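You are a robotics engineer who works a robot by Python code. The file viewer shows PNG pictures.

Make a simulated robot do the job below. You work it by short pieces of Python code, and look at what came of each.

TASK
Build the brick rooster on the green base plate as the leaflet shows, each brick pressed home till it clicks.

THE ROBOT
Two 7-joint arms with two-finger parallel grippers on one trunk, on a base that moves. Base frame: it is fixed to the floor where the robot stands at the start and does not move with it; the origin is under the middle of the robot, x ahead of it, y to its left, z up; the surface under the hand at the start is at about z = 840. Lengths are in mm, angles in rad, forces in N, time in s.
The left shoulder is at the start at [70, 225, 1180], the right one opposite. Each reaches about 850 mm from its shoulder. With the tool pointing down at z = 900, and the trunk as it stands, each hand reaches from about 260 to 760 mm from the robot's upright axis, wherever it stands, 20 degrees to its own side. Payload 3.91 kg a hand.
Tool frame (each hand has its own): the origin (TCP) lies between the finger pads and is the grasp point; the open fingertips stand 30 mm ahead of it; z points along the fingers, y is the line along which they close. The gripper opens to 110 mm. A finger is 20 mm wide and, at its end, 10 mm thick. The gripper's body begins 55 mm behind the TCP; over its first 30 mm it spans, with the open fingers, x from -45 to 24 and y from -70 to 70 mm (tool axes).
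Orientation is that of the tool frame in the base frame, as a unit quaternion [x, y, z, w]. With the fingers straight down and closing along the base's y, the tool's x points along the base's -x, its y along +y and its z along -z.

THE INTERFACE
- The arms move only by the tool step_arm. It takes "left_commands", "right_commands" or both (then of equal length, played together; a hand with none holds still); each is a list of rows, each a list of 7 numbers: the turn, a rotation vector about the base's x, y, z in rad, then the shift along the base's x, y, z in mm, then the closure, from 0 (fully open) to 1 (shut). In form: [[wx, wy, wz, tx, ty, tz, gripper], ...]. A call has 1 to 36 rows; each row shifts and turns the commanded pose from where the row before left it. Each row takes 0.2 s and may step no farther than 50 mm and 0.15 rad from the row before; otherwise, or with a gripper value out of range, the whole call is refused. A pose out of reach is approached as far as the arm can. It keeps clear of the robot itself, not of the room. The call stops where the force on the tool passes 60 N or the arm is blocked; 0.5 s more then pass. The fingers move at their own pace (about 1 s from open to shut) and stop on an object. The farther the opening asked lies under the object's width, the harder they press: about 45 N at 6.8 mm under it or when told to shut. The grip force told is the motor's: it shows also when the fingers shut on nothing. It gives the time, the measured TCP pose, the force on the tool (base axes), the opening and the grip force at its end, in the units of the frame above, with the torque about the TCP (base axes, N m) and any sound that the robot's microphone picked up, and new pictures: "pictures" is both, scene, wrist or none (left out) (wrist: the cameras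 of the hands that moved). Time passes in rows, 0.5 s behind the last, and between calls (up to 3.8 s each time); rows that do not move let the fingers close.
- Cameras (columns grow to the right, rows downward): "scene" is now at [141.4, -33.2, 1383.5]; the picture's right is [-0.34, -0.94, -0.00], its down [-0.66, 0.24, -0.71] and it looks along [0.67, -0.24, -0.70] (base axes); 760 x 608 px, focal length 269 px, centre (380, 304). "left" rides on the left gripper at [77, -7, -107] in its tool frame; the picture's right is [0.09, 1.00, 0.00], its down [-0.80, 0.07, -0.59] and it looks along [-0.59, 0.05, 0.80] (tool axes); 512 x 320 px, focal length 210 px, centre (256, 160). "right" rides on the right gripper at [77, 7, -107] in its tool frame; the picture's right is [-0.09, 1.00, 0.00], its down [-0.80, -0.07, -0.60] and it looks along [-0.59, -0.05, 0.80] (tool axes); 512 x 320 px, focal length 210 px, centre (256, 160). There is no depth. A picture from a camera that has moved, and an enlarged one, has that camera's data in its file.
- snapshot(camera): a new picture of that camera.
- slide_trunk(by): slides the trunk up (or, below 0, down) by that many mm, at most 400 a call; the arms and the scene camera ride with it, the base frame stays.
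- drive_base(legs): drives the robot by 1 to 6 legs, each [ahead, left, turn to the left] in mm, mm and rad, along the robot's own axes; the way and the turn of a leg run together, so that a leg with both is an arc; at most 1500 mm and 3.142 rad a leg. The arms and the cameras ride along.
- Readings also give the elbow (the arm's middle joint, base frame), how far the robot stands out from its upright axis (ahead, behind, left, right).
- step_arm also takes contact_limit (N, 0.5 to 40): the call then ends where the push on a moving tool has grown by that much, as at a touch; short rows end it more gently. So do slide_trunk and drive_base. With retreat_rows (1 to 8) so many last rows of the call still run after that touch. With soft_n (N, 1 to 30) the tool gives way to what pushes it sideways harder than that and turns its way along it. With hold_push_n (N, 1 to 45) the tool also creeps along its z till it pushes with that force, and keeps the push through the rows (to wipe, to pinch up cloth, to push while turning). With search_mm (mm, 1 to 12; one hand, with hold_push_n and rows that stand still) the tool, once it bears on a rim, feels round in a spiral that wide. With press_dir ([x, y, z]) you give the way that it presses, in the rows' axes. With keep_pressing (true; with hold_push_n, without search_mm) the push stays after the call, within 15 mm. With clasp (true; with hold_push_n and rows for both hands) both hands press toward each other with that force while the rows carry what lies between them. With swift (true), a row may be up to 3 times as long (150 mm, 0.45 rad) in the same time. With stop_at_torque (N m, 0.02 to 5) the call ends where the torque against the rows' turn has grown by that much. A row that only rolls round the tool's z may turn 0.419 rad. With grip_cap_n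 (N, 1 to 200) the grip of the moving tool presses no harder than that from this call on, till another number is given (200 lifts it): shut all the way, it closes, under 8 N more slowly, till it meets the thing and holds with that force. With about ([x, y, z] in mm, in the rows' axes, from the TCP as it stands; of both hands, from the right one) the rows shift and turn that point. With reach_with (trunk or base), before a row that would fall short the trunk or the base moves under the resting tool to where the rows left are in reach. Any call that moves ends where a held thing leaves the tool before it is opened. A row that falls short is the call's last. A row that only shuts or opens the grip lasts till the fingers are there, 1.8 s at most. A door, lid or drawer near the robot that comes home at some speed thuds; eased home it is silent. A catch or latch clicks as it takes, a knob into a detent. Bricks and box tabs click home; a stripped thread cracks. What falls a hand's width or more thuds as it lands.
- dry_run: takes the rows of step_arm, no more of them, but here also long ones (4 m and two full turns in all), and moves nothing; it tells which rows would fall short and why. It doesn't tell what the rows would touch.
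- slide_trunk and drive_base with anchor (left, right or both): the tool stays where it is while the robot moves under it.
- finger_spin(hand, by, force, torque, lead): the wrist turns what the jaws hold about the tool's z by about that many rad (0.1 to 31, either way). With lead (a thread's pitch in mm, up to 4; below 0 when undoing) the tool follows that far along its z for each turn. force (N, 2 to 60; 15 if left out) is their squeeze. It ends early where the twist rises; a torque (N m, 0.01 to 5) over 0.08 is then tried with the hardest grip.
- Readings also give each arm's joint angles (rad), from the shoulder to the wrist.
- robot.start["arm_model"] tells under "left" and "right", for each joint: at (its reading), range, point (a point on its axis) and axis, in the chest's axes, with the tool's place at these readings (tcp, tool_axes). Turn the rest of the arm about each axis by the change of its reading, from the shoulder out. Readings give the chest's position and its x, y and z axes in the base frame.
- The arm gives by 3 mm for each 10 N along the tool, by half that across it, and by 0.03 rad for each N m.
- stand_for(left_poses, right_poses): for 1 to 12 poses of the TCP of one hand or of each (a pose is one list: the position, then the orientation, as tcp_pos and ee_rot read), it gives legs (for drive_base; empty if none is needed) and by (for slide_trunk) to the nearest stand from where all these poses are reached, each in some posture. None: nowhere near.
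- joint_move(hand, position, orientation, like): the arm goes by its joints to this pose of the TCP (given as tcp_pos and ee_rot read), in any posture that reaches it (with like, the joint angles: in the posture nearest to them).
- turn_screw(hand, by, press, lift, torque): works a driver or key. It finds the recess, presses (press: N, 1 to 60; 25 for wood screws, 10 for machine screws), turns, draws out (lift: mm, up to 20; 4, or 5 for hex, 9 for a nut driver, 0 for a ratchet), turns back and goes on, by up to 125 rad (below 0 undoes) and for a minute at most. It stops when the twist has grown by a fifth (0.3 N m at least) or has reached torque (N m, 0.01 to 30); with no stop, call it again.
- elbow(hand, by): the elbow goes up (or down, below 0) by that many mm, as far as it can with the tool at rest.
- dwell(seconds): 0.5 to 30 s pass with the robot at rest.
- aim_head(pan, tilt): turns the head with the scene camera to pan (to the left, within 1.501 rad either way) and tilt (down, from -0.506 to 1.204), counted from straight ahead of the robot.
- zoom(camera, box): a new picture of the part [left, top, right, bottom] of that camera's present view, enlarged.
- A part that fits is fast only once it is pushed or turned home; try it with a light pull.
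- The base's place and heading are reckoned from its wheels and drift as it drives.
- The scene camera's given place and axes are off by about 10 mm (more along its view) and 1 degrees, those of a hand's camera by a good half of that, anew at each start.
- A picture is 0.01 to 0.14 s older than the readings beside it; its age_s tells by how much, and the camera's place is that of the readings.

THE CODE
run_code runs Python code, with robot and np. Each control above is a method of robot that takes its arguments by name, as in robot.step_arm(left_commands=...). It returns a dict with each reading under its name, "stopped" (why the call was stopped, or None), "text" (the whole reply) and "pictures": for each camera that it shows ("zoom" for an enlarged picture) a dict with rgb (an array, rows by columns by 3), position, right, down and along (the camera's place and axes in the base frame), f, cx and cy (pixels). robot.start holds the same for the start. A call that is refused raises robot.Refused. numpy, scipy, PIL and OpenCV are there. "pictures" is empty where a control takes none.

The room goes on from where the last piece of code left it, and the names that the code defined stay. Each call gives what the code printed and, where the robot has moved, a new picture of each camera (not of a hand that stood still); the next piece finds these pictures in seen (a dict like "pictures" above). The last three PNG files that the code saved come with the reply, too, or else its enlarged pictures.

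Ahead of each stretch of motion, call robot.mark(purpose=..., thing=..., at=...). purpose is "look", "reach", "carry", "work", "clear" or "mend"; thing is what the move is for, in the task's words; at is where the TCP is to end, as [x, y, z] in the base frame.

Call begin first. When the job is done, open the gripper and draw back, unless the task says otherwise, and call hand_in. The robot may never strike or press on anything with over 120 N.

Request:
begin()

```text
The code runs in /workdir/runs/start0.
t: 0.0
left_tcp_pos: [374.8, -15.6, 1074.3]
left_ee_rot: [0.0, 1.0, 0.001, 0.0]
left_ft_force: [-0.3, 0.1, 0.4]
left_ft_torque: [0.0, 0.0, -0.01]
left_finger_gap: 109.9
left_grasp_force: 0.0
left_joint angles: [2.353, 0.209, -1.833, 1.899, -1.225, 0.691, -3.004]
left_elbow: [285.6, 268.6, 1388.2]
right_tcp_pos: [380.1, -344.6, 1167.9]
right_ee_rot: [0.0, 1.0, 0.0, -0.001]
right_ft_force: [-0.1, 1.0, -1.1]
right_ft_torque: [0.02, -0.03, -0.01]
right_finger_gap: 110.1
right_grasp_force: 0.1
right_joint angles: [0.01, 2.419, 0.339, 1.95, -1.464, 0.895, 2.152]
right_elbow: [87.6, -416.8, 1410.7]
trunk travel left (down, up): [-675.0, 265.0]
robot x, y, heading: [0.9, 0.5, -0.001]
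stands out: [431.0, 265.0, 329.0, 500.0]
chest position: [4.1, -1.0, 1180.1]
chest axes: [[1.0, 0.0, -0.0031], [0.0, 1.0, 0.0014], [0.0031, -0.0014, 1.0]]
head pan, tilt: [-0.346, 0.777]
at 0 s; pictures: scene, right, left
```

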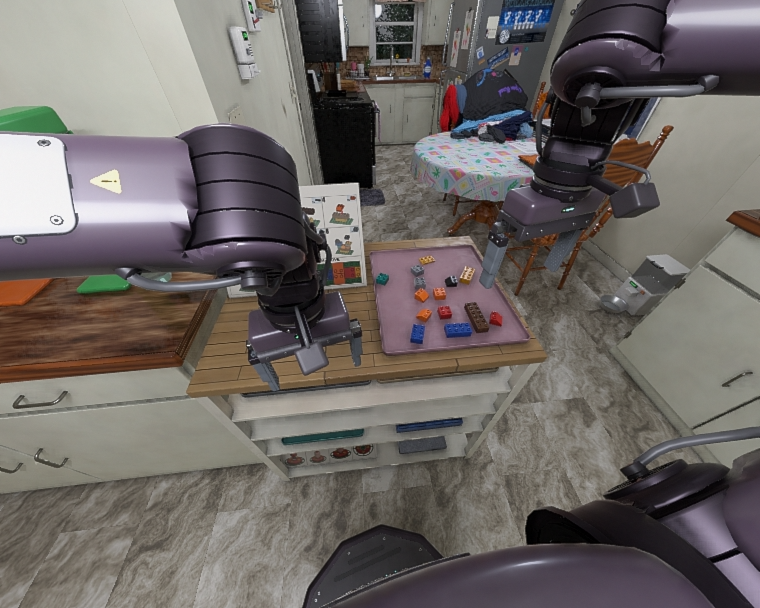

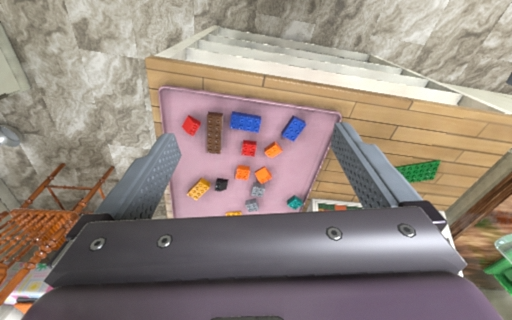

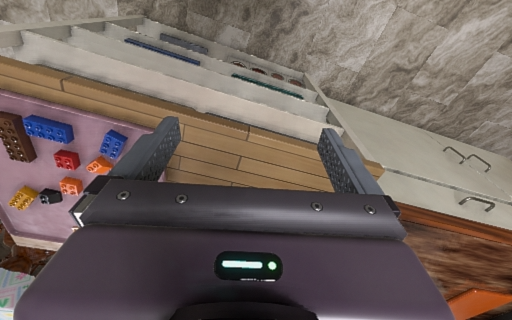

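```python
import json
from PIL import Image
print(robot.start.keys())
for k,v in robot.start['pictures'].items():
    print(k,{a:b for a,b in v.items() if a!='rgb'})
print(robot.start['arm_model'])
z1=robot.zoom(camera='scene',box=[260,170,400,300])
z2=robot.zoom(camera='scene',box=[360,235,540,365])
z3=robot.zoom(camera='right',box=[150,80,350,225])
```

```text
dict_keys(['stopped', 'text', 't', 'left_tcp_pos', 'left_ee_rot', 'left_ft_force', 'left_ft_torque', 'left_finger_gap', 'left_grasp_force', 'left_joint angles', 'left_elbow', 'right_tcp_pos', 'right_ee_rot', 'right_ft_force', 'right_ft_torque', 'right_finger_gap', 'right_grasp_force', 'right_joint angles', 'right_elbow', 'trunk travel left (down, up)', 'robot x, y, heading', 'stands out', 'chest position', 'chest axes', 'head pan, tilt', 'pictures', 'arm_model'])
scene {'position': array([ 141.4,  -33.2, 1383.5]), 'right': array([-3.381e-01, -9.411e-01, -3.000e-04]), 'down': array([-0.6622,  0.2381, -0.7105]), 'along': array([ 0.6687, -0.24  , -0.7037]), 'f': 268.8, 'cx': 380.0, 'cy': 304.0, 'age_s': 0.093}
right {'position': array([ 302. , -336.3, 1275.8]), 'right': array([0.0895, 0.996 , 0.0012]), 'down': array([ 0.8024, -0.0728,  0.5923]), 'along': array([ 0.5901, -0.0521, -0.8057]), 'f': 210.4, 'cx': 256.0, 'cy': 160.0, 'age_s': 0.091}
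left {'position': array([ 298.7,  -22.1, 1182.4]), 'right': array([-0.0886,  0.9961,  0.0018]), 'down': array([0.8019, 0.0703, 0.5932]), 'along': array([ 0.5908,  0.0539, -0.8051]), 'f': 210.4, 'cx': 256.0, 'cy': 160.0, 'age_s': 0.086}
{'left': {'at': [2.3527, 0.21031, -1.83242, 1.89822, -1.22522, 0.69132, -3.00319], 'range': [[-1.15192, 2.96706], [-0.40143, 2.56563], [-2.56563, 2.56563], [0.03491, 2.51327], [-1.46608, 1.46608], [-2.00713, 2.00713], [-3.00197, 3.00197]], 'point': [[66.3, 156.7, 0.2], [66.3, 226.7, 0.1], [128.5, 245.5, 62.3], [280.3, 270.7, 206.6], [319.9, -5.6, 145.6], [367.6, -12.3, 88.0], [367.9, -12.4, 33.0]], 'axis': [[0.0, -1.0, 0.0014], [-0.7068, 0.001, 0.7074], [-0.6918, -0.2097, -0.691], [0.6446, 0.2519, -0.7218], [-0.7597, 0.1052, -0.6417], [0.1378, 0.9905, -0.0007], [-0.0052, 0.0014, 1.0]], 'slides': [False, False, False, False, False, False, False], 'tcp': [368.6, -12.5, -102.0], 'tool_axes': [[-1.0, -0.0002, -0.0052], [-0.0002, 1.0, -0.0014], [0.0052, -0.0014, -1.0]]}, 'right': {'at': [0.00977, 2.41938, 0.33877, 1.94971, -1.46416, 0.89605, 2.15182], 'range': [[-1.15192, 2.96706], [-0.40143, 2.56563], [-2.56563, 2.56563], [0.03491, 2.51327], [-1.46608, 1.46608], [-2.00713, 2.00713], [-3.00197, 3.00197]], 'point': [[66.3, -153.3, 0.6], [66.3, -223.3, 0.7], [65.4, -282.7, 68.3], [82.2, -416.3, 230.7], [338.9, -291.1, 228.5], [371.3, -340.1, 181.9], [371.6, -340.2, 126.9]], 'axis': [[0.0, -1.0, 0.0014], [-0.9999, 0.0, -0.0129], [-0.0097, -0.6599, 0.7513], [-0.3403, 0.7086, 0.6181], [0.3387, -0.5208, 0.7836], [0.836, 0.5488, 0.0034], [0.0052, -0.0018, -1.0]], 'slides': [False, False, False, False, False, False, False], 'tcp': [372.3, -340.5, -8.1], 'tool_axes': [[-1.0, 0.0001, -0.0052], [0.0002, 1.0, -0.0018], [0.0052, -0.0018, -1.0]]}}
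at 0 s; pictures: 002_zoom.png, 003_zoom.png, 004_zoom.png
```

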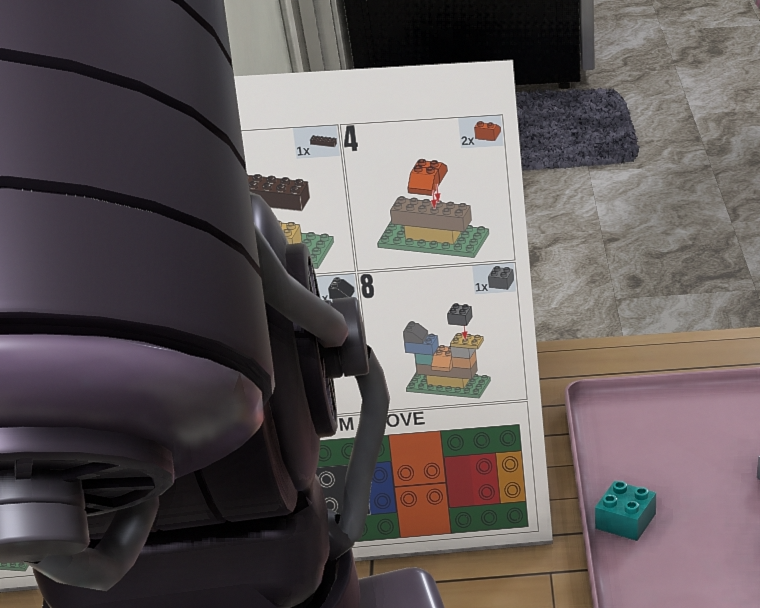

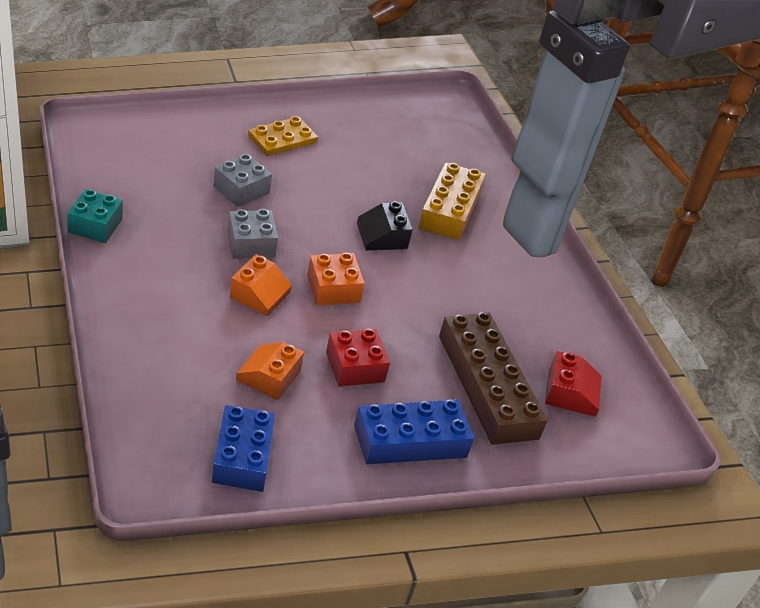

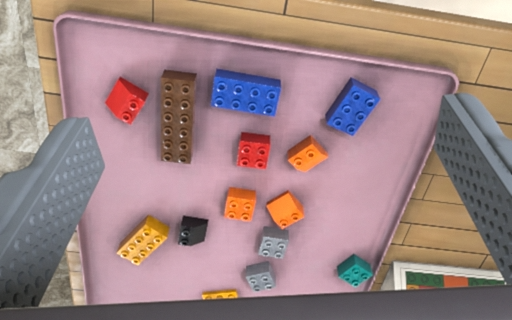

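```python
import cv2
from scipy.spatial.transform import Rotation as R
np.set_printoptions(precision=2,suppress=True,linewidth=150)
def ray(p,u,v):
    d=np.array(p['along'])+np.array(p['right'])*(u-p['cx'])/p['f']+np.array(p['down'])*(v-p['cy'])/p['f']
    return np.array(p['position'],float),d/np.linalg.norm(d)
def hit(p,u,v,z):
    o,d=ray(p,u,v); return o+d*(z-o[2])/d[2]
def proj(p,X):
    X=np.atleast_2d(X)-np.array(p['position'])
    w=X@np.array(p['along'])
    return np.stack([p['cx']+p['f']*(X@np.array(p['right']))/w,p['cy']+p['f']*(X@np.array(p['down']))/w],-1)
S=robot.start['pictures']
for n,(u,v) in dict(tfl=(187,391),tfr=(547,357),tbr=(470,237),leafBR=(366,286),leafBL=(229,297),trayFL=(384,353),trayFR=(530,340),trayBL=(370,252),trayBR=(471,247)).items():
    print(n,hit(S['scene'],u,v,840))
print('plate',hit(S['right'],420,172,845),hit(S['right'],440,160,845),hit(S['right'],436,179,845))
print(z2.keys(), {a:b for a,b in z2['pictures']['zoom'].items() if a!='rgb'})
z4=robot.zoom(camera='right',box=[370,130,470,192])
z5=robot.zoom(camera='scene',box=[200,240,340,352])
```

```text
tfl [547.3  265.37 840.  ]
tfr [ 352.67 -534.04  840.  ]
tbr [ 884.93 -667.24  840.  ]
leafBR [ 746.65 -204.61  840.  ]
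leafBL [836.32 190.91 840.  ]
trayFL [ 495.56 -170.57  840.  ]
trayFR [ 407.59 -531.98  840.  ]
trayBL [ 918.28 -274.17  840.  ]
trayBR [ 823.96 -631.68  840.  ]
plate [696.28  66.07 845.  ] [659.84 102.14 845.  ] [725.88 118.72 845.  ]
dict_keys(['stopped', 'text', '4.22 times; it has an f, cx and cy of its own', 'pictures']) {'position': array([ 141.4,  -33.2, 1383.5]), 'right': array([-0.34, -0.94, -0.  ]), 'down': array([-0.66,  0.24, -0.71]), 'along': array([ 0.67, -0.24, -0.7 ]), 'f': 1135.1, 'cx': 84.4, 'cy': 320.9, 'age_s': 0.093}
at 0 s; pictures: 005_zoom.png, 006_zoom.png
```

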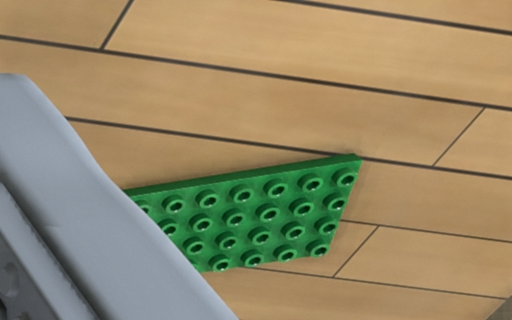

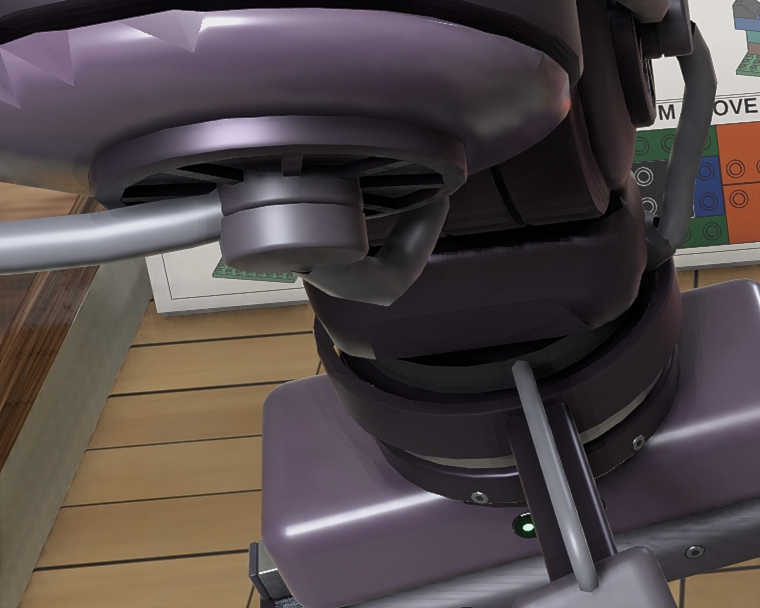

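```python
def tri(obs):
    A=np.zeros((3,3));b=np.zeros(3)
    for p,u,v in obs:
        o,d=ray(p,u,v);M=np.eye(3)-np.outer(d,d);A+=M;b+=M@o
    X=np.linalg.solve(A,b)
    return X,[float(np.linalg.norm(proj(p,X)[0]-[u,v])) for p,u,v in obs]
print(tri([(S['scene'],547,357),(S['right'],146,58)]))
print(tri([(S['scene'],530,340),(S['right'],160,88)]))
print(tri([(S['scene'],384,353),(S['right'],340,114)]))
print(tri([(S['scene'],187,391),(S['left'],384,164)]))
print(tri([(S['scene'],181,364),(S['left'],385,198)]))
r=robot.dry_run(left_commands=[[0,0,0,-3,35,4,0]]*8)
print(r['text'])
```

```text
(array([ 368.65, -570.46,  800.1 ]), [0.25711713818917104, 0.32818016778188197])
(array([ 427.08, -561.9 ,  806.  ]), [1.305868747690239, 1.5988721833778612])
(array([ 504.88, -170.21,  838.58]), [2.9794512066304777, 3.2801932506300537])
(array([535.36, 258.25, 849.46]), [1.8718591813382297, 1.9685831861276113])
(array([575.84, 253.77, 898.42]), [0.17757834415570153, 0.19756264992118208])
left hand would fall short: row 4, 5, 6, 7, 8 (row 4: joint 1, 7 at its end (1 is at the shoulder); short by 9.0 mm and 0.0 rad; another posture of the arm reaches the last pose; with reach_with the robot looks for a place from which the rows are in reach)
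at 0 s; pictures: scene
```

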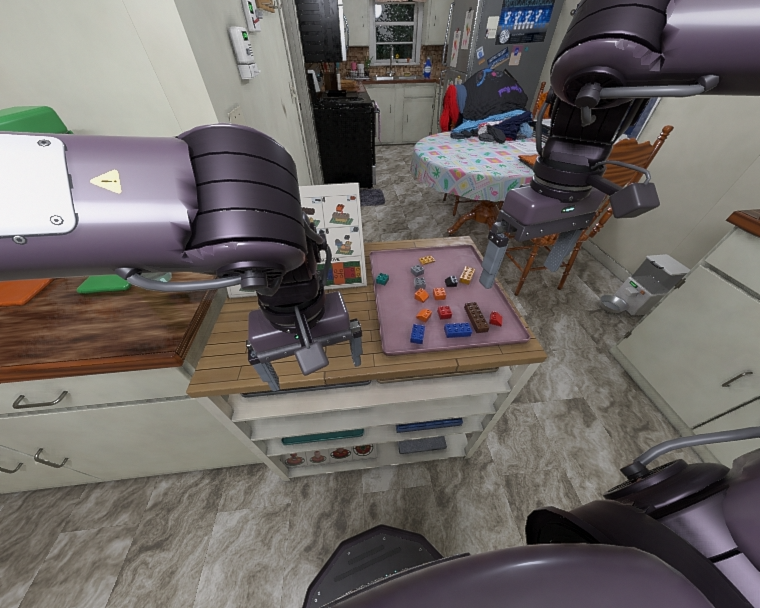

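```python
AM=robot.start['arm_model']
def fk(hand,q,full=False):
    m=AM[hand]; Rm=np.eye(3); t=np.zeros(3); pts=[]; axs=[]
    for i in range(7):
        a=np.array(m['axis'][i]);a=a/np.linalg.norm(a);p=np.array(m['point'][i])
        pts.append(Rm@p+t); axs.append(Rm@a)
        Ri=R.from_rotvec(a*(q[i]-m['at'][i])).as_matrix()
        t=Rm@(p-Ri@p)+t; Rm=Rm@Ri
    P=Rm@np.array(m['tcp'])+t; O=Rm@np.array(m['tool_axes']).T
    return (P,O,np.array(pts),np.array(axs)) if full else (P,O)
for yaw in (-0.9,-0.6,-0.3,0.3,0.6,0.9):
    r=robot.dry_run(left_commands=[[0,0,yaw/8,-3,35,4,0]]*8)
    print(yaw,r['text'][:300])
print(r.keys())
```

```text
-0.9 left hand would fall short: row 3, 4, 5, 6, 7, 8 (row 3: joint 1, 7 at its end (1 is at the shoulder); short by 30.0 mm and 0.105 rad; another posture of the arm reaches the last pose; with reach_with the robot looks for a place from which the rows are in reach)
-0.6 left hand would fall short: row 3, 4, 5, 6, 7, 8 (row 3: joint 1, 7 at its end (1 is at the shoulder); short by 18.0 mm and 0.035 rad; another posture of the arm reaches the last pose; with reach_with the robot looks for a place from which the rows are in reach)
-0.3 left hand would fall short: row 4, 5, 6, 7, 8 (row 4: joint 1, 7 at its end (1 is at the shoulder); short by 36.0 mm and 0.035 rad; another posture of the arm reaches the last pose; with reach_with the robot looks for a place from which the rows are in reach)
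0.3 left hand would fall short: row 6, 7, 8 (row 6: joint 1, 7 at its end (1 is at the shoulder); short by 38.0 mm and 0.035 rad; another posture of the arm reaches the last pose; with reach_with the robot looks for a place from which the rows are in reach)
0.6 left hand would fall short: row 8 (row 8: joint 1, 7 at its end (1 is at the shoulder); short by 34.0 mm and 0.07 rad; another posture of the arm reaches the last pose; with reach_with the robot looks for a place from which the rows are in reach)
0.9 every row is in reach
dict_keys(['stopped', 'text', 'every row is in reach', 'pictures'])
at 0 s; pictures: scene
```

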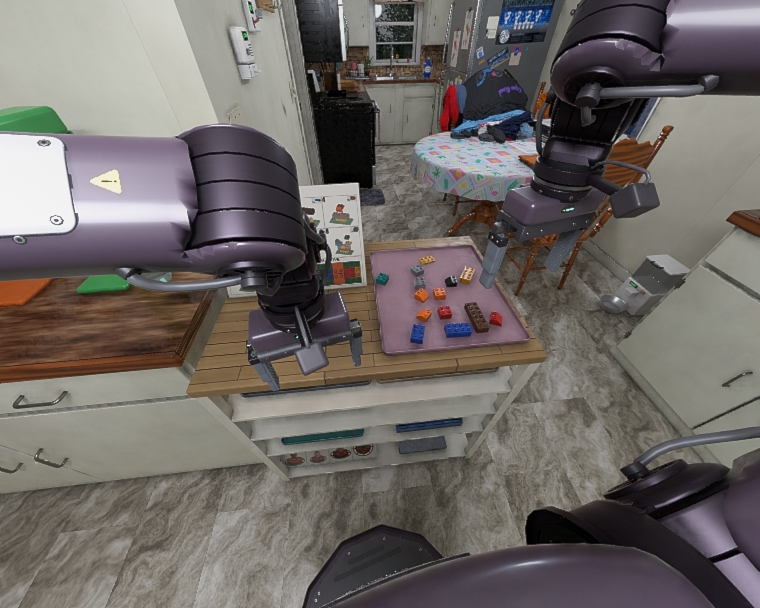

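```python
robot.mark(purpose="look",thing="leaflet and green base plate (left arm out of the head's view)",at=[351,264,1106])
r=robot.step_arm(left_commands=[[0,0,0.9/8,-3,35,4,0]]*8,pictures='scene')
print(r['text'])
zl=robot.zoom(camera='scene',box=[215,175,375,303])
```

```text
t: 2.1
left_tcp_pos: [349.6, 264.5, 1105.4]
left_ee_rot: [-0.435, 0.901, -0.002, 0.0]
left_ft_force: [0.5, -1.0, -0.2]
left_ft_torque: [0.04, -0.01, 0.01]
left_finger_gap: 109.9
left_grasp_force: 0.1
left_joint angles: [2.93, 0.946, -2.423, 2.246, -1.466, 0.74, -2.798]
left_elbow: [122.8, 462.9, 1358.1]
right_tcp_pos: [378.6, -341.5, 1168.6]
right_ee_rot: [0.0, 1.0, 0.0, -0.001]
right_ft_force: [-0.5, 0.3, 0.6]
right_ft_torque: [-0.02, 0.0, 0.01]
right_finger_gap: 110.1
right_grasp_force: 0.1
right_joint angles: [0.005, 2.419, 0.337, 1.948, -1.463, 0.895, 2.15]
right_elbow: [87.6, -416.8, 1410.7]
left joints allow a turn about the tool's z of: [0.175, -5.76]
trunk travel left (down, up): [-675.0, 265.0]
robot x, y, heading: [0.9, 0.5, -0.001]
stands out: [431.0, 265.0, 538.0, 498.0]
chest position: [3.0, 0.2, 1180.6]
chest axes: [[1.0, -0.0001, -0.002], [0.0001, 1.0, -0.0003], [0.002, 0.0003, 1.0]]
head pan, tilt: [-0.346, 0.777]
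at 2 s; pictures: scene, left, 017_zoom.png
```

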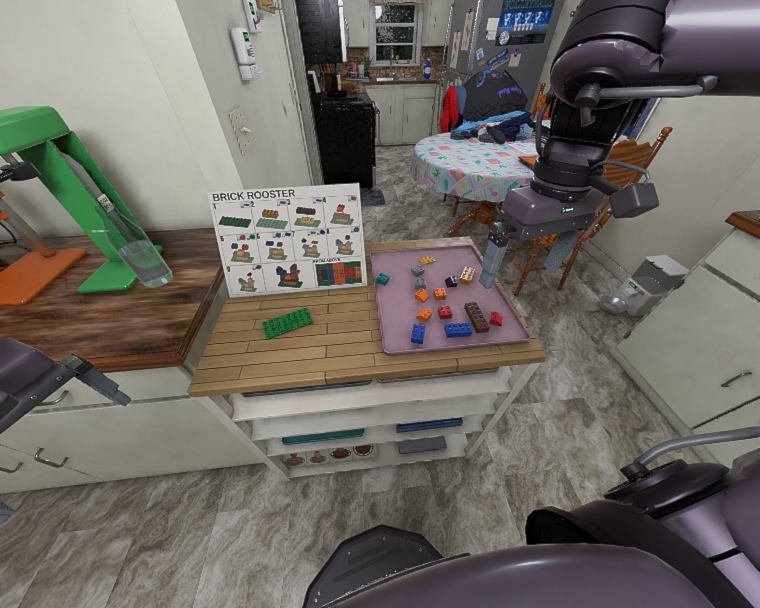

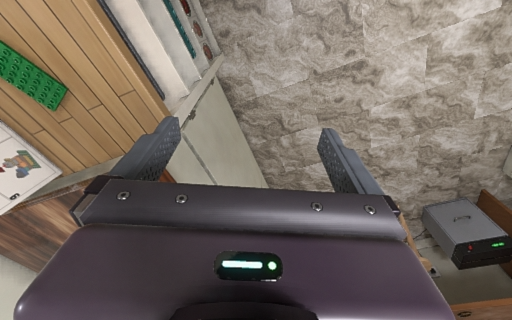

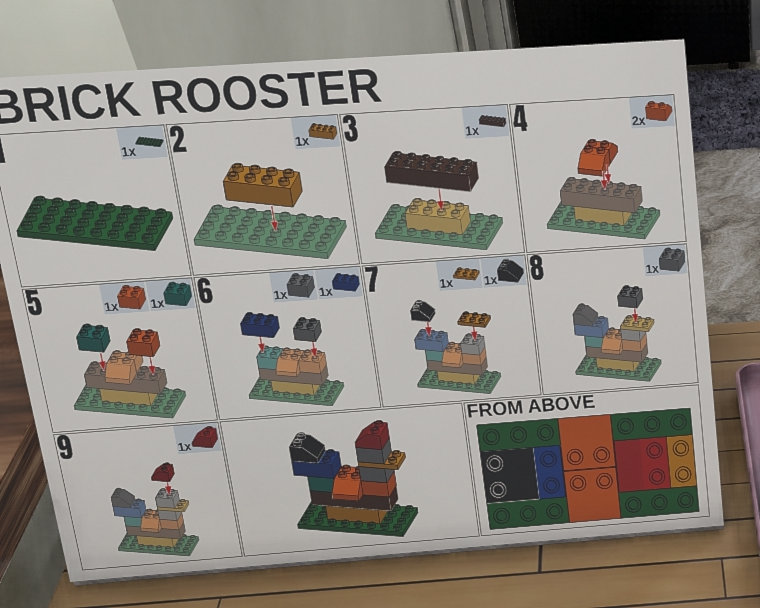

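```python
def Z(cam,box):
    return robot.zoom(camera=cam,box=box)['pictures']['zoom']
def up(img,box,s,name):
    im=Image.fromarray(img).crop(box); im=im.resize((int(im.width*s),int(im.height*s)),Image.LANCZOS); im.save(name); return im
a=Z('scene',[248,192,311,242]); b=Z('scene',[300,192,363,242]); c=Z('scene',[220,228,283,278])
print(a['f'])
```

```text
3243.0
at 2 s; pictures: 019_zoom.png, 020_zoom.png, 021_zoom.png
```

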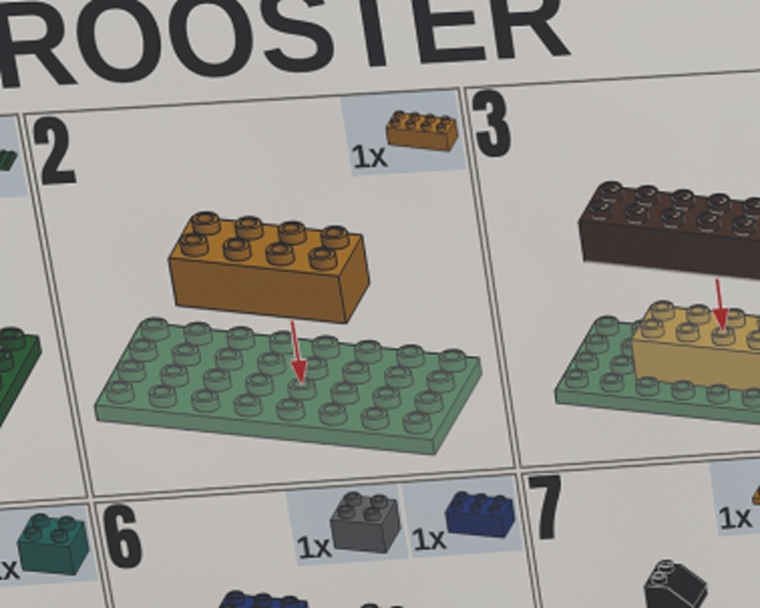

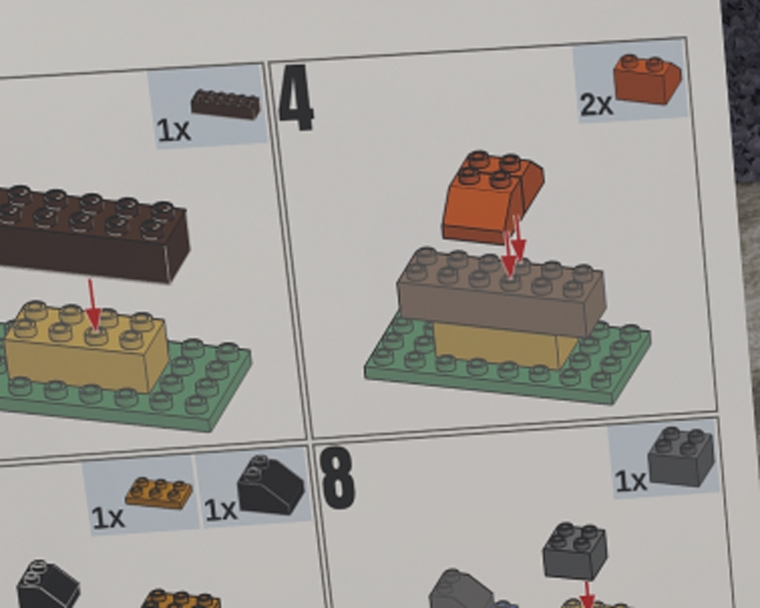

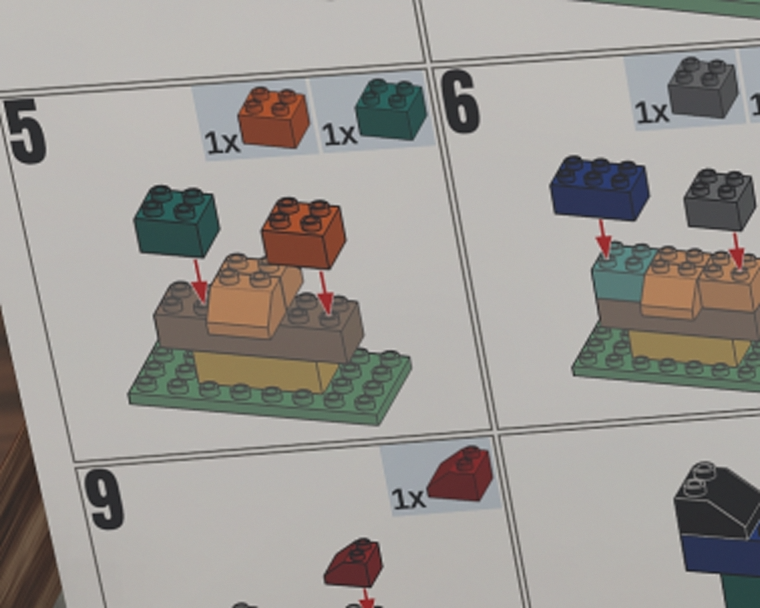

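```python
d=Z('scene',[285,222,355,278]); e=Z('scene',[224,255,314,300]); f_=Z('scene',[305,250,368,300])
```

```text
at 2 s; pictures: 022_zoom.png, 023_zoom.png, 024_zoom.png
```

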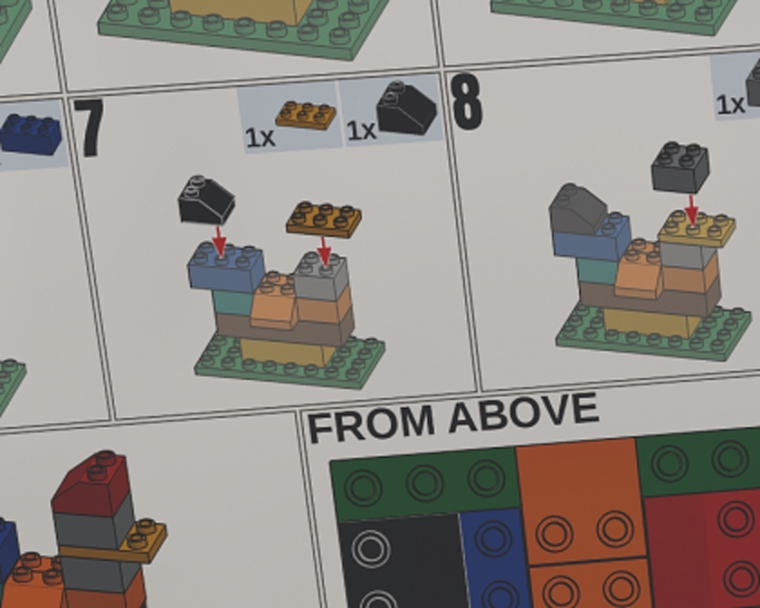

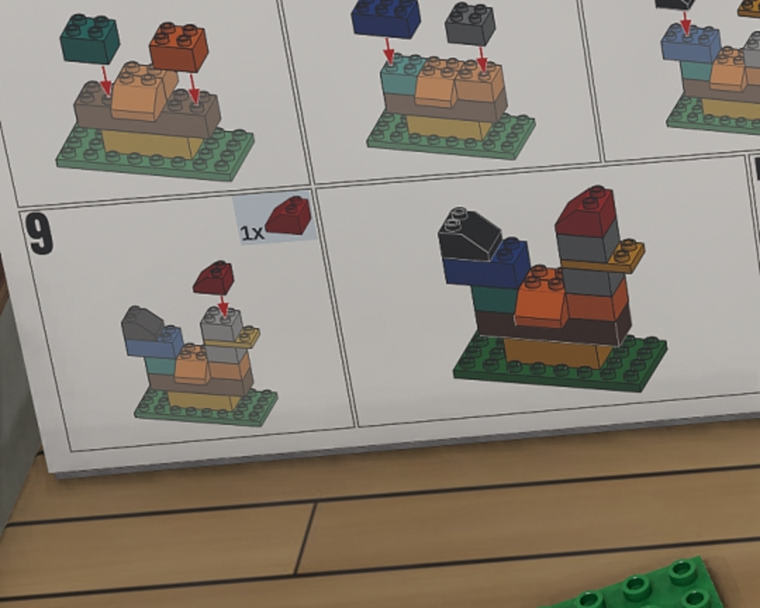

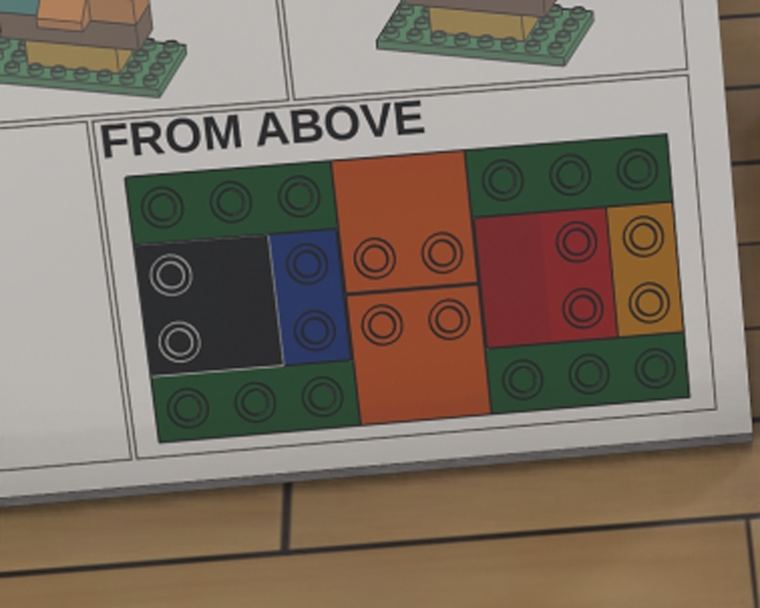

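```python
pz=Z('scene',[256,298,320,349]); t1=Z('scene',[400,285,510,350]); t2=Z('scene',[370,248,480,310])
for p in (pz,t1,t2): print(p['rgb'].shape,p['f'],p['cx'],p['cy'],p['position'])
```

```text
(608, 760, 3) 3192.4 1472.5 72.4 [ 139.8  -30.9 1384. ]
(608, 760, 3) 1857.4 -138.2 210.7 [ 139.8  -30.9 1384. ]
(608, 760, 3) 1857.4 69.1 476.7 [ 139.8  -30.9 1384. ]
at 2 s; pictures: 025_zoom.png, 026_zoom.png, 027_zoom.png
```

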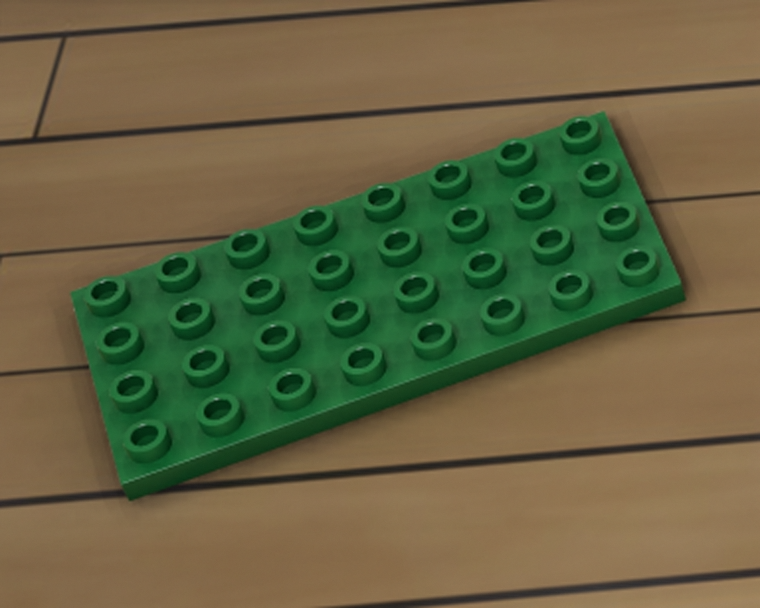

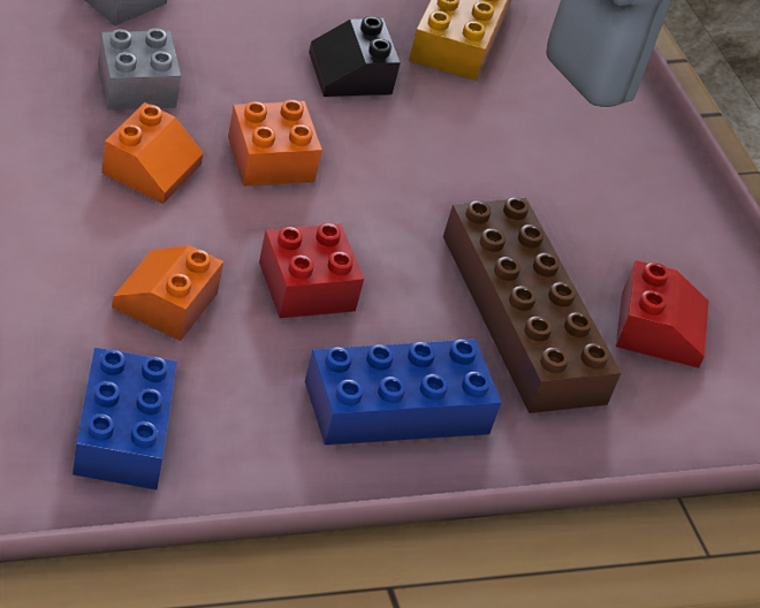

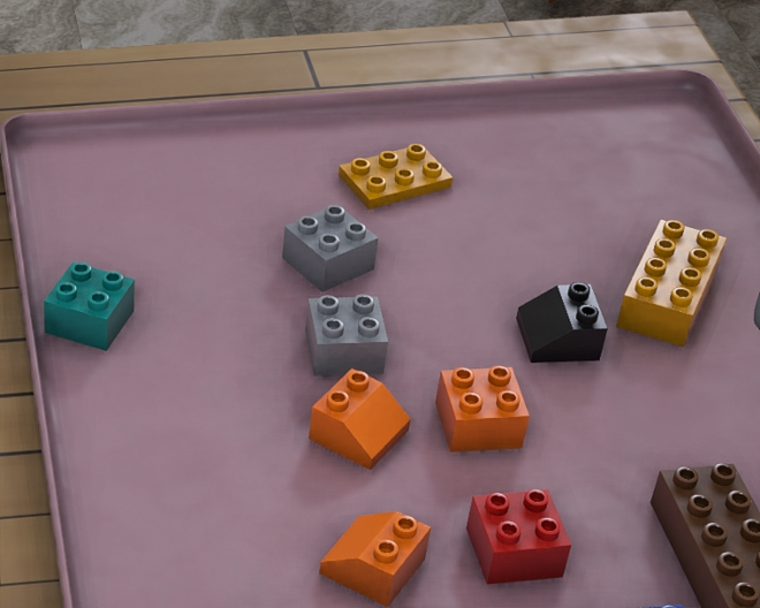

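```python
from scipy.optimize import least_squares
from scipy.ndimage import map_coordinates, gaussian_filter
for z in (835,845,855):
    P=[hit(pz,u,v,z) for u,v in [(105,291),(579,130),(637,262),(146,436)]]
    print(z,np.mean(P,0),[round(np.linalg.norm(P[i]-P[(i+1)%4])/n,2) for i,n in enumerate((7,3,7,3))],np.degrees(np.arctan2(*(P[0]-P[1])[[1,0]])))
for z in (845,855,865):
    P=[hit(t1,u,v,z) for u,v in [(478,208),(516,205),(594,352),(554,356)]]
    print(z,np.mean(P,0),[round(np.linalg.norm(P[i]-P[(i+1)%4])/n,2) for i,n in enumerate((1,5,1,5))])
r1=Z('right',[170,100,270,162]); r2=Z('right',[180,155,280,217]); r3=Z('right',[240,105,340,215])
```

```text
835 [685.44  41.19 835.  ] [np.float64(15.84), np.float64(15.95), np.float64(15.82), np.float64(15.88)] 97.96201977308107
845 [675.5   39.87 845.  ] [np.float64(15.55), np.float64(15.66), np.float64(15.53), np.float64(15.59)] 97.96201977308114
855 [665.56  38.56 855.  ] [np.float64(15.26), np.float64(15.37), np.float64(15.24), np.float64(15.3)] 97.96201977308118
845 [ 527.42 -455.48  845.  ] [np.float64(16.28), np.float64(16.22), np.float64(16.02), np.float64(16.28)]
855 [ 520.23 -447.6   855.  ] [np.float64(15.97), np.float64(15.92), np.float64(15.72), np.float64(15.97)]
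865 [ 513.04 -439.73  865.  ] [np.float64(15.67), np.float64(15.62), np.float64(15.43), np.float64(15.67)]
at 2 s; pictures: 028_zoom.png, 029_zoom.png, 030_zoom.png
```

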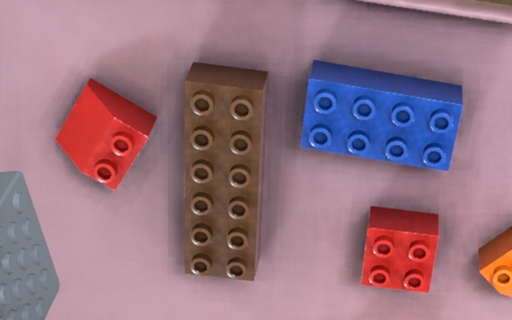

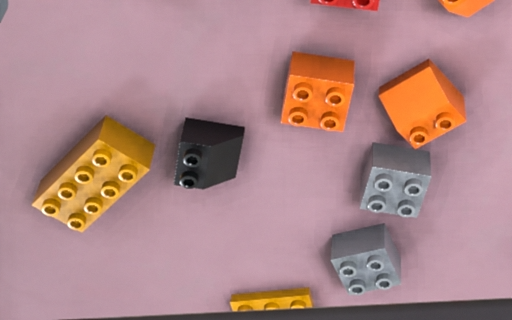

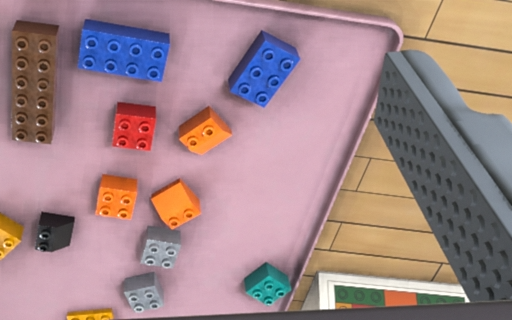

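```python
DIM=dict(pitch=16.0,gap=0.1,H=19.2,sr=4.7,si=3.0,sh=4.5,lip=4.8)
def model(kind,nx,ny,H=None):
    """local x along nx, origin at bottom centre. slope: studs at -x side, falling to +x"""
    D=DIM;p=D['pitch'];H=D['H'] if H is None else H
    a=nx*p/2-D['gap'];b=ny*p/2-D['gap']
    if kind=='slope':
        prof=[(-a,0),(a,0),(a,D['lip']),(0,H),(-a,H)]
        studs=[(-p/2,(j-(ny-1)/2)*p) for j in range(ny)]
    else:
        prof=[(-a,0),(a,0),(a,H),(-a,H)]
        studs=[((i-(nx-1)/2)*p,(j-(ny-1)/2)*p) for i in range(nx) for j in range(ny)]
    n=len(prof);N=[]
    for i in range(n):
        d=np.subtract(prof[(i+1)%n],prof[i]);d=d/np.linalg.norm(d);N.append(np.array([d[1],0,-d[0]]))
    E=[]
    for i in range(n):
        x,z=prof[i];x2,z2=prof[(i+1)%n]
        E.append((np.array([x,-b,z]),np.array([x,b,z]),N[i-1],N[i]))
        for s in(-1,1):E.append((np.array([x,s*b,z]),np.array([x2,s*b,z2]),N[i],np.array([0,s,0.])))
    P=[];T=[];N1=[];N2=[];K=[]
    for A,B,n1,n2 in E:
        L=np.linalg.norm(B-A);m=max(2,int(L/1.5))
        for t in (np.arange(m)+.5)/m:
            P.append(A+(B-A)*t);T.append((B-A)/L);N1.append(n1);N2.append(n2);K.append(0)
    up_=np.array([0,0,1.])
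    for sx,sy in studs:
        for r_,k in((D['sr'],1),(D['si'],2)):
            for th in np.arange(16)*2*np.pi/16:
                P.append([sx+r_*np.cos(th),sy+r_*np.sin(th),H+D['sh']]);T.append([-np.sin(th),np.cos(th),0]);N1.append(up_);N2.append(up_);K.append(k)
    return dict(P=np.array(P),T=np.array(T),N1=np.array(N1),N2=np.array(N2),K=np.array(K),studs=np.array([(x,y,H+D['sh']) for x,y in studs]),H=H,a=a,b=b,kind=kind,prof=prof)
def Rz(a): return R.from_rotvec([0,0,a]).as_matrix()
def visible(m,Rm,t,p):
    c=Rm.T@(np.array(p['position'])-t);V=c-m['P']
    vis=((V*m['N1']).sum(1)>0)|((V*m['N2']).sum(1)>0)
    # hidden by studs
    for s in m['studs']:
        for h in (0.05,0.35,0.7,1.0):
            zz=m['H']+DIM['sh']*h;k=(zz-m['P'][:,2])/V[:,2]
            Q=m['P'][:,:2]+V[:,:2]*k[:,None]
            vis&=~((m['K']==0)&(k>0)&(np.linalg.norm(Q-s[:2],axis=1)<DIM['sr']+0.4))
    return vis
def overlay(p,items,name=None,s=2,box=None):
    im=cv2.resize(p['rgb'],None,fx=s,fy=s,interpolation=cv2.INTER_CUBIC)
    for m,Rm,t in items:
        v=visible(m,Rm,t,p);uv=proj(p,m['P'][v]@Rm.T+t)*s
        for u,w in uv:
            if -1e4<u<1e4 and -1e4<w<1e4: cv2.circle(im,(int(u),int(w)),1,(0,255,255),-1)
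    if box is not None: im=im[int(box[1]*s):int(box[3]*s),int(box[0]*s):int(box[2]*s)]
    if name: Image.fromarray(im).save(name)
    return im
def init_from_studs(p,uvs,m,idx,z):
    W=np.array([hit(p,u,v,z) for u,v in uvs])[:,:2];L=m['studs'][idx][:,:2]
    wc,lc=W.mean(0),L.mean(0);Hh=(L-lc).T@(W-wc);a=np.arctan2(Hh[0,1]-Hh[1,0],Hh[0,0]+Hh[1,1])
    c=wc-Rz(a)[:2,:2]@lc
    return np.array([c[0],c[1],z-m['studs'][0,2],a])
M=dict(plate=model('b',8,4,9.6),y24=model('b',4,2),brown=model('b',6,2),os1=model('slope',2,2),os2=model('slope',2,2),teal=model('b',2,2),o22=model('b',2,2),
       b23=model('b',3,2),g1=model('b',2,2),g2=model('b',2,2),black=model('slope',2,2),yp=model('b',3,2,9.6),rs=model('slope',2,2),r22=model('b',2,2),b24=model('b',4,2))
zt=853
B={}
B['plate']=init_from_studs(pz,[(146,436),(105,291),(637,262),(579,130)],M['plate'],[0,3,28,31],830)
B['brown']=init_from_studs(t1,[(594,352),(554,356),(516,205),(478,208)],M['brown'],[0,1,10,11],zt)
B['b23']=init_from_studs(t1,[(144,431),(101,424),(154,365),(112,359)],M['b23'],[0,1,4,5],zt-3)
B['b24']=init_from_studs(t1,[(348,388),(339,356),(477,381),(462,348)],M['b24'],[0,1,6,7],zt)
B['r22']=init_from_studs(t1,[(340,260),(301,263),(328,232),(290,235)],M['r22'],[0,1,2,3],zt)
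B['rs']=init_from_studs(t1,[(652,298),(655,271)],M['rs'],[0,1],zt)
B['os1']=init_from_studs(t1,[(198,258),(179,282)],M['os1'],[0,1],zt)
B['os2']=init_from_studs(t1,[(131,132),(151,112)],M['os2'],[0,1],zt)
B['o22']=init_from_studs(t1,[(301,131),(264,133),(292,107),(255,109)],M['o22'],[0,1,2,3],zt)
B['g1']=init_from_studs(t2,[(369,323),(333,325),(364,301),(328,302)],M['g1'],[0,1,2,3],zt)
B['g2']=init_from_studs(t2,[(356,228),(329,239),(335,211),(308,222)],M['g2'],[0,1,2,3],zt)
B['teal']=init_from_studs(t2,[(99,297),(66,289),(113,277),(81,269)],M['teal'],[0,1,2,3],zt-3)
B['black']=init_from_studs(t2,[(579,289),(588,312)],M['black'],[0,1],zt)
B['y24']=init_from_studs(t2,[(682,293),(646,284),(708,235),(674,226)],M['y24'],[0,1,6,7],zt)
B['yp']=init_from_studs(t2,[(376,181),(361,164),(433,166),(416,149)],M['yp'],[0,1,4,5],zt-9.6)
for k,v in B.items(): print(k,v[:3],round(np.degrees(v[3]),1))
def items(Bd,keys=None): return [(M[k],Rz(Bd[k][3]),Bd[k][:3]) for k in (keys or Bd)]
overlay(t1,items(B),'o1.png');overlay(t2,items(B),'o2.png');_=overlay(pz,items(B),'o3.png')
```

```text
plate [690.4   41.84 815.9 ] -82.2
brown [ 521.67 -449.18  829.3 ] -12.8
b23 [ 523.83 -274.54  826.3 ] -32.2
b24 [ 497.89 -377.06  829.3 ] -105.3
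r22 [ 565.24 -376.3   829.3 ] -13.2
rs [ 497.44 -497.1   829.3 ] -130.8
os1 [ 577.6  -318.62  829.3 ] 35.3
os2 [ 649.61 -348.19  829.3 ] -147.5
o22 [ 637.77 -399.68  829.3 ] -14.9
g1 [ 701.88 -366.03  829.3 ] -16.9
g2 [ 763.06 -387.1   829.3 ] 12.8
teal [ 764.21 -265.78  826.3 ] -42.9
black [ 676.34 -461.82  829.3 ] 73.2
y24 [ 685.73 -526.27  829.3 ] -47.0
yp [ 808.31 -445.32  829.3 ] -86.3
at 2 s; pictures: o1.png, o2.png, o3.png
```

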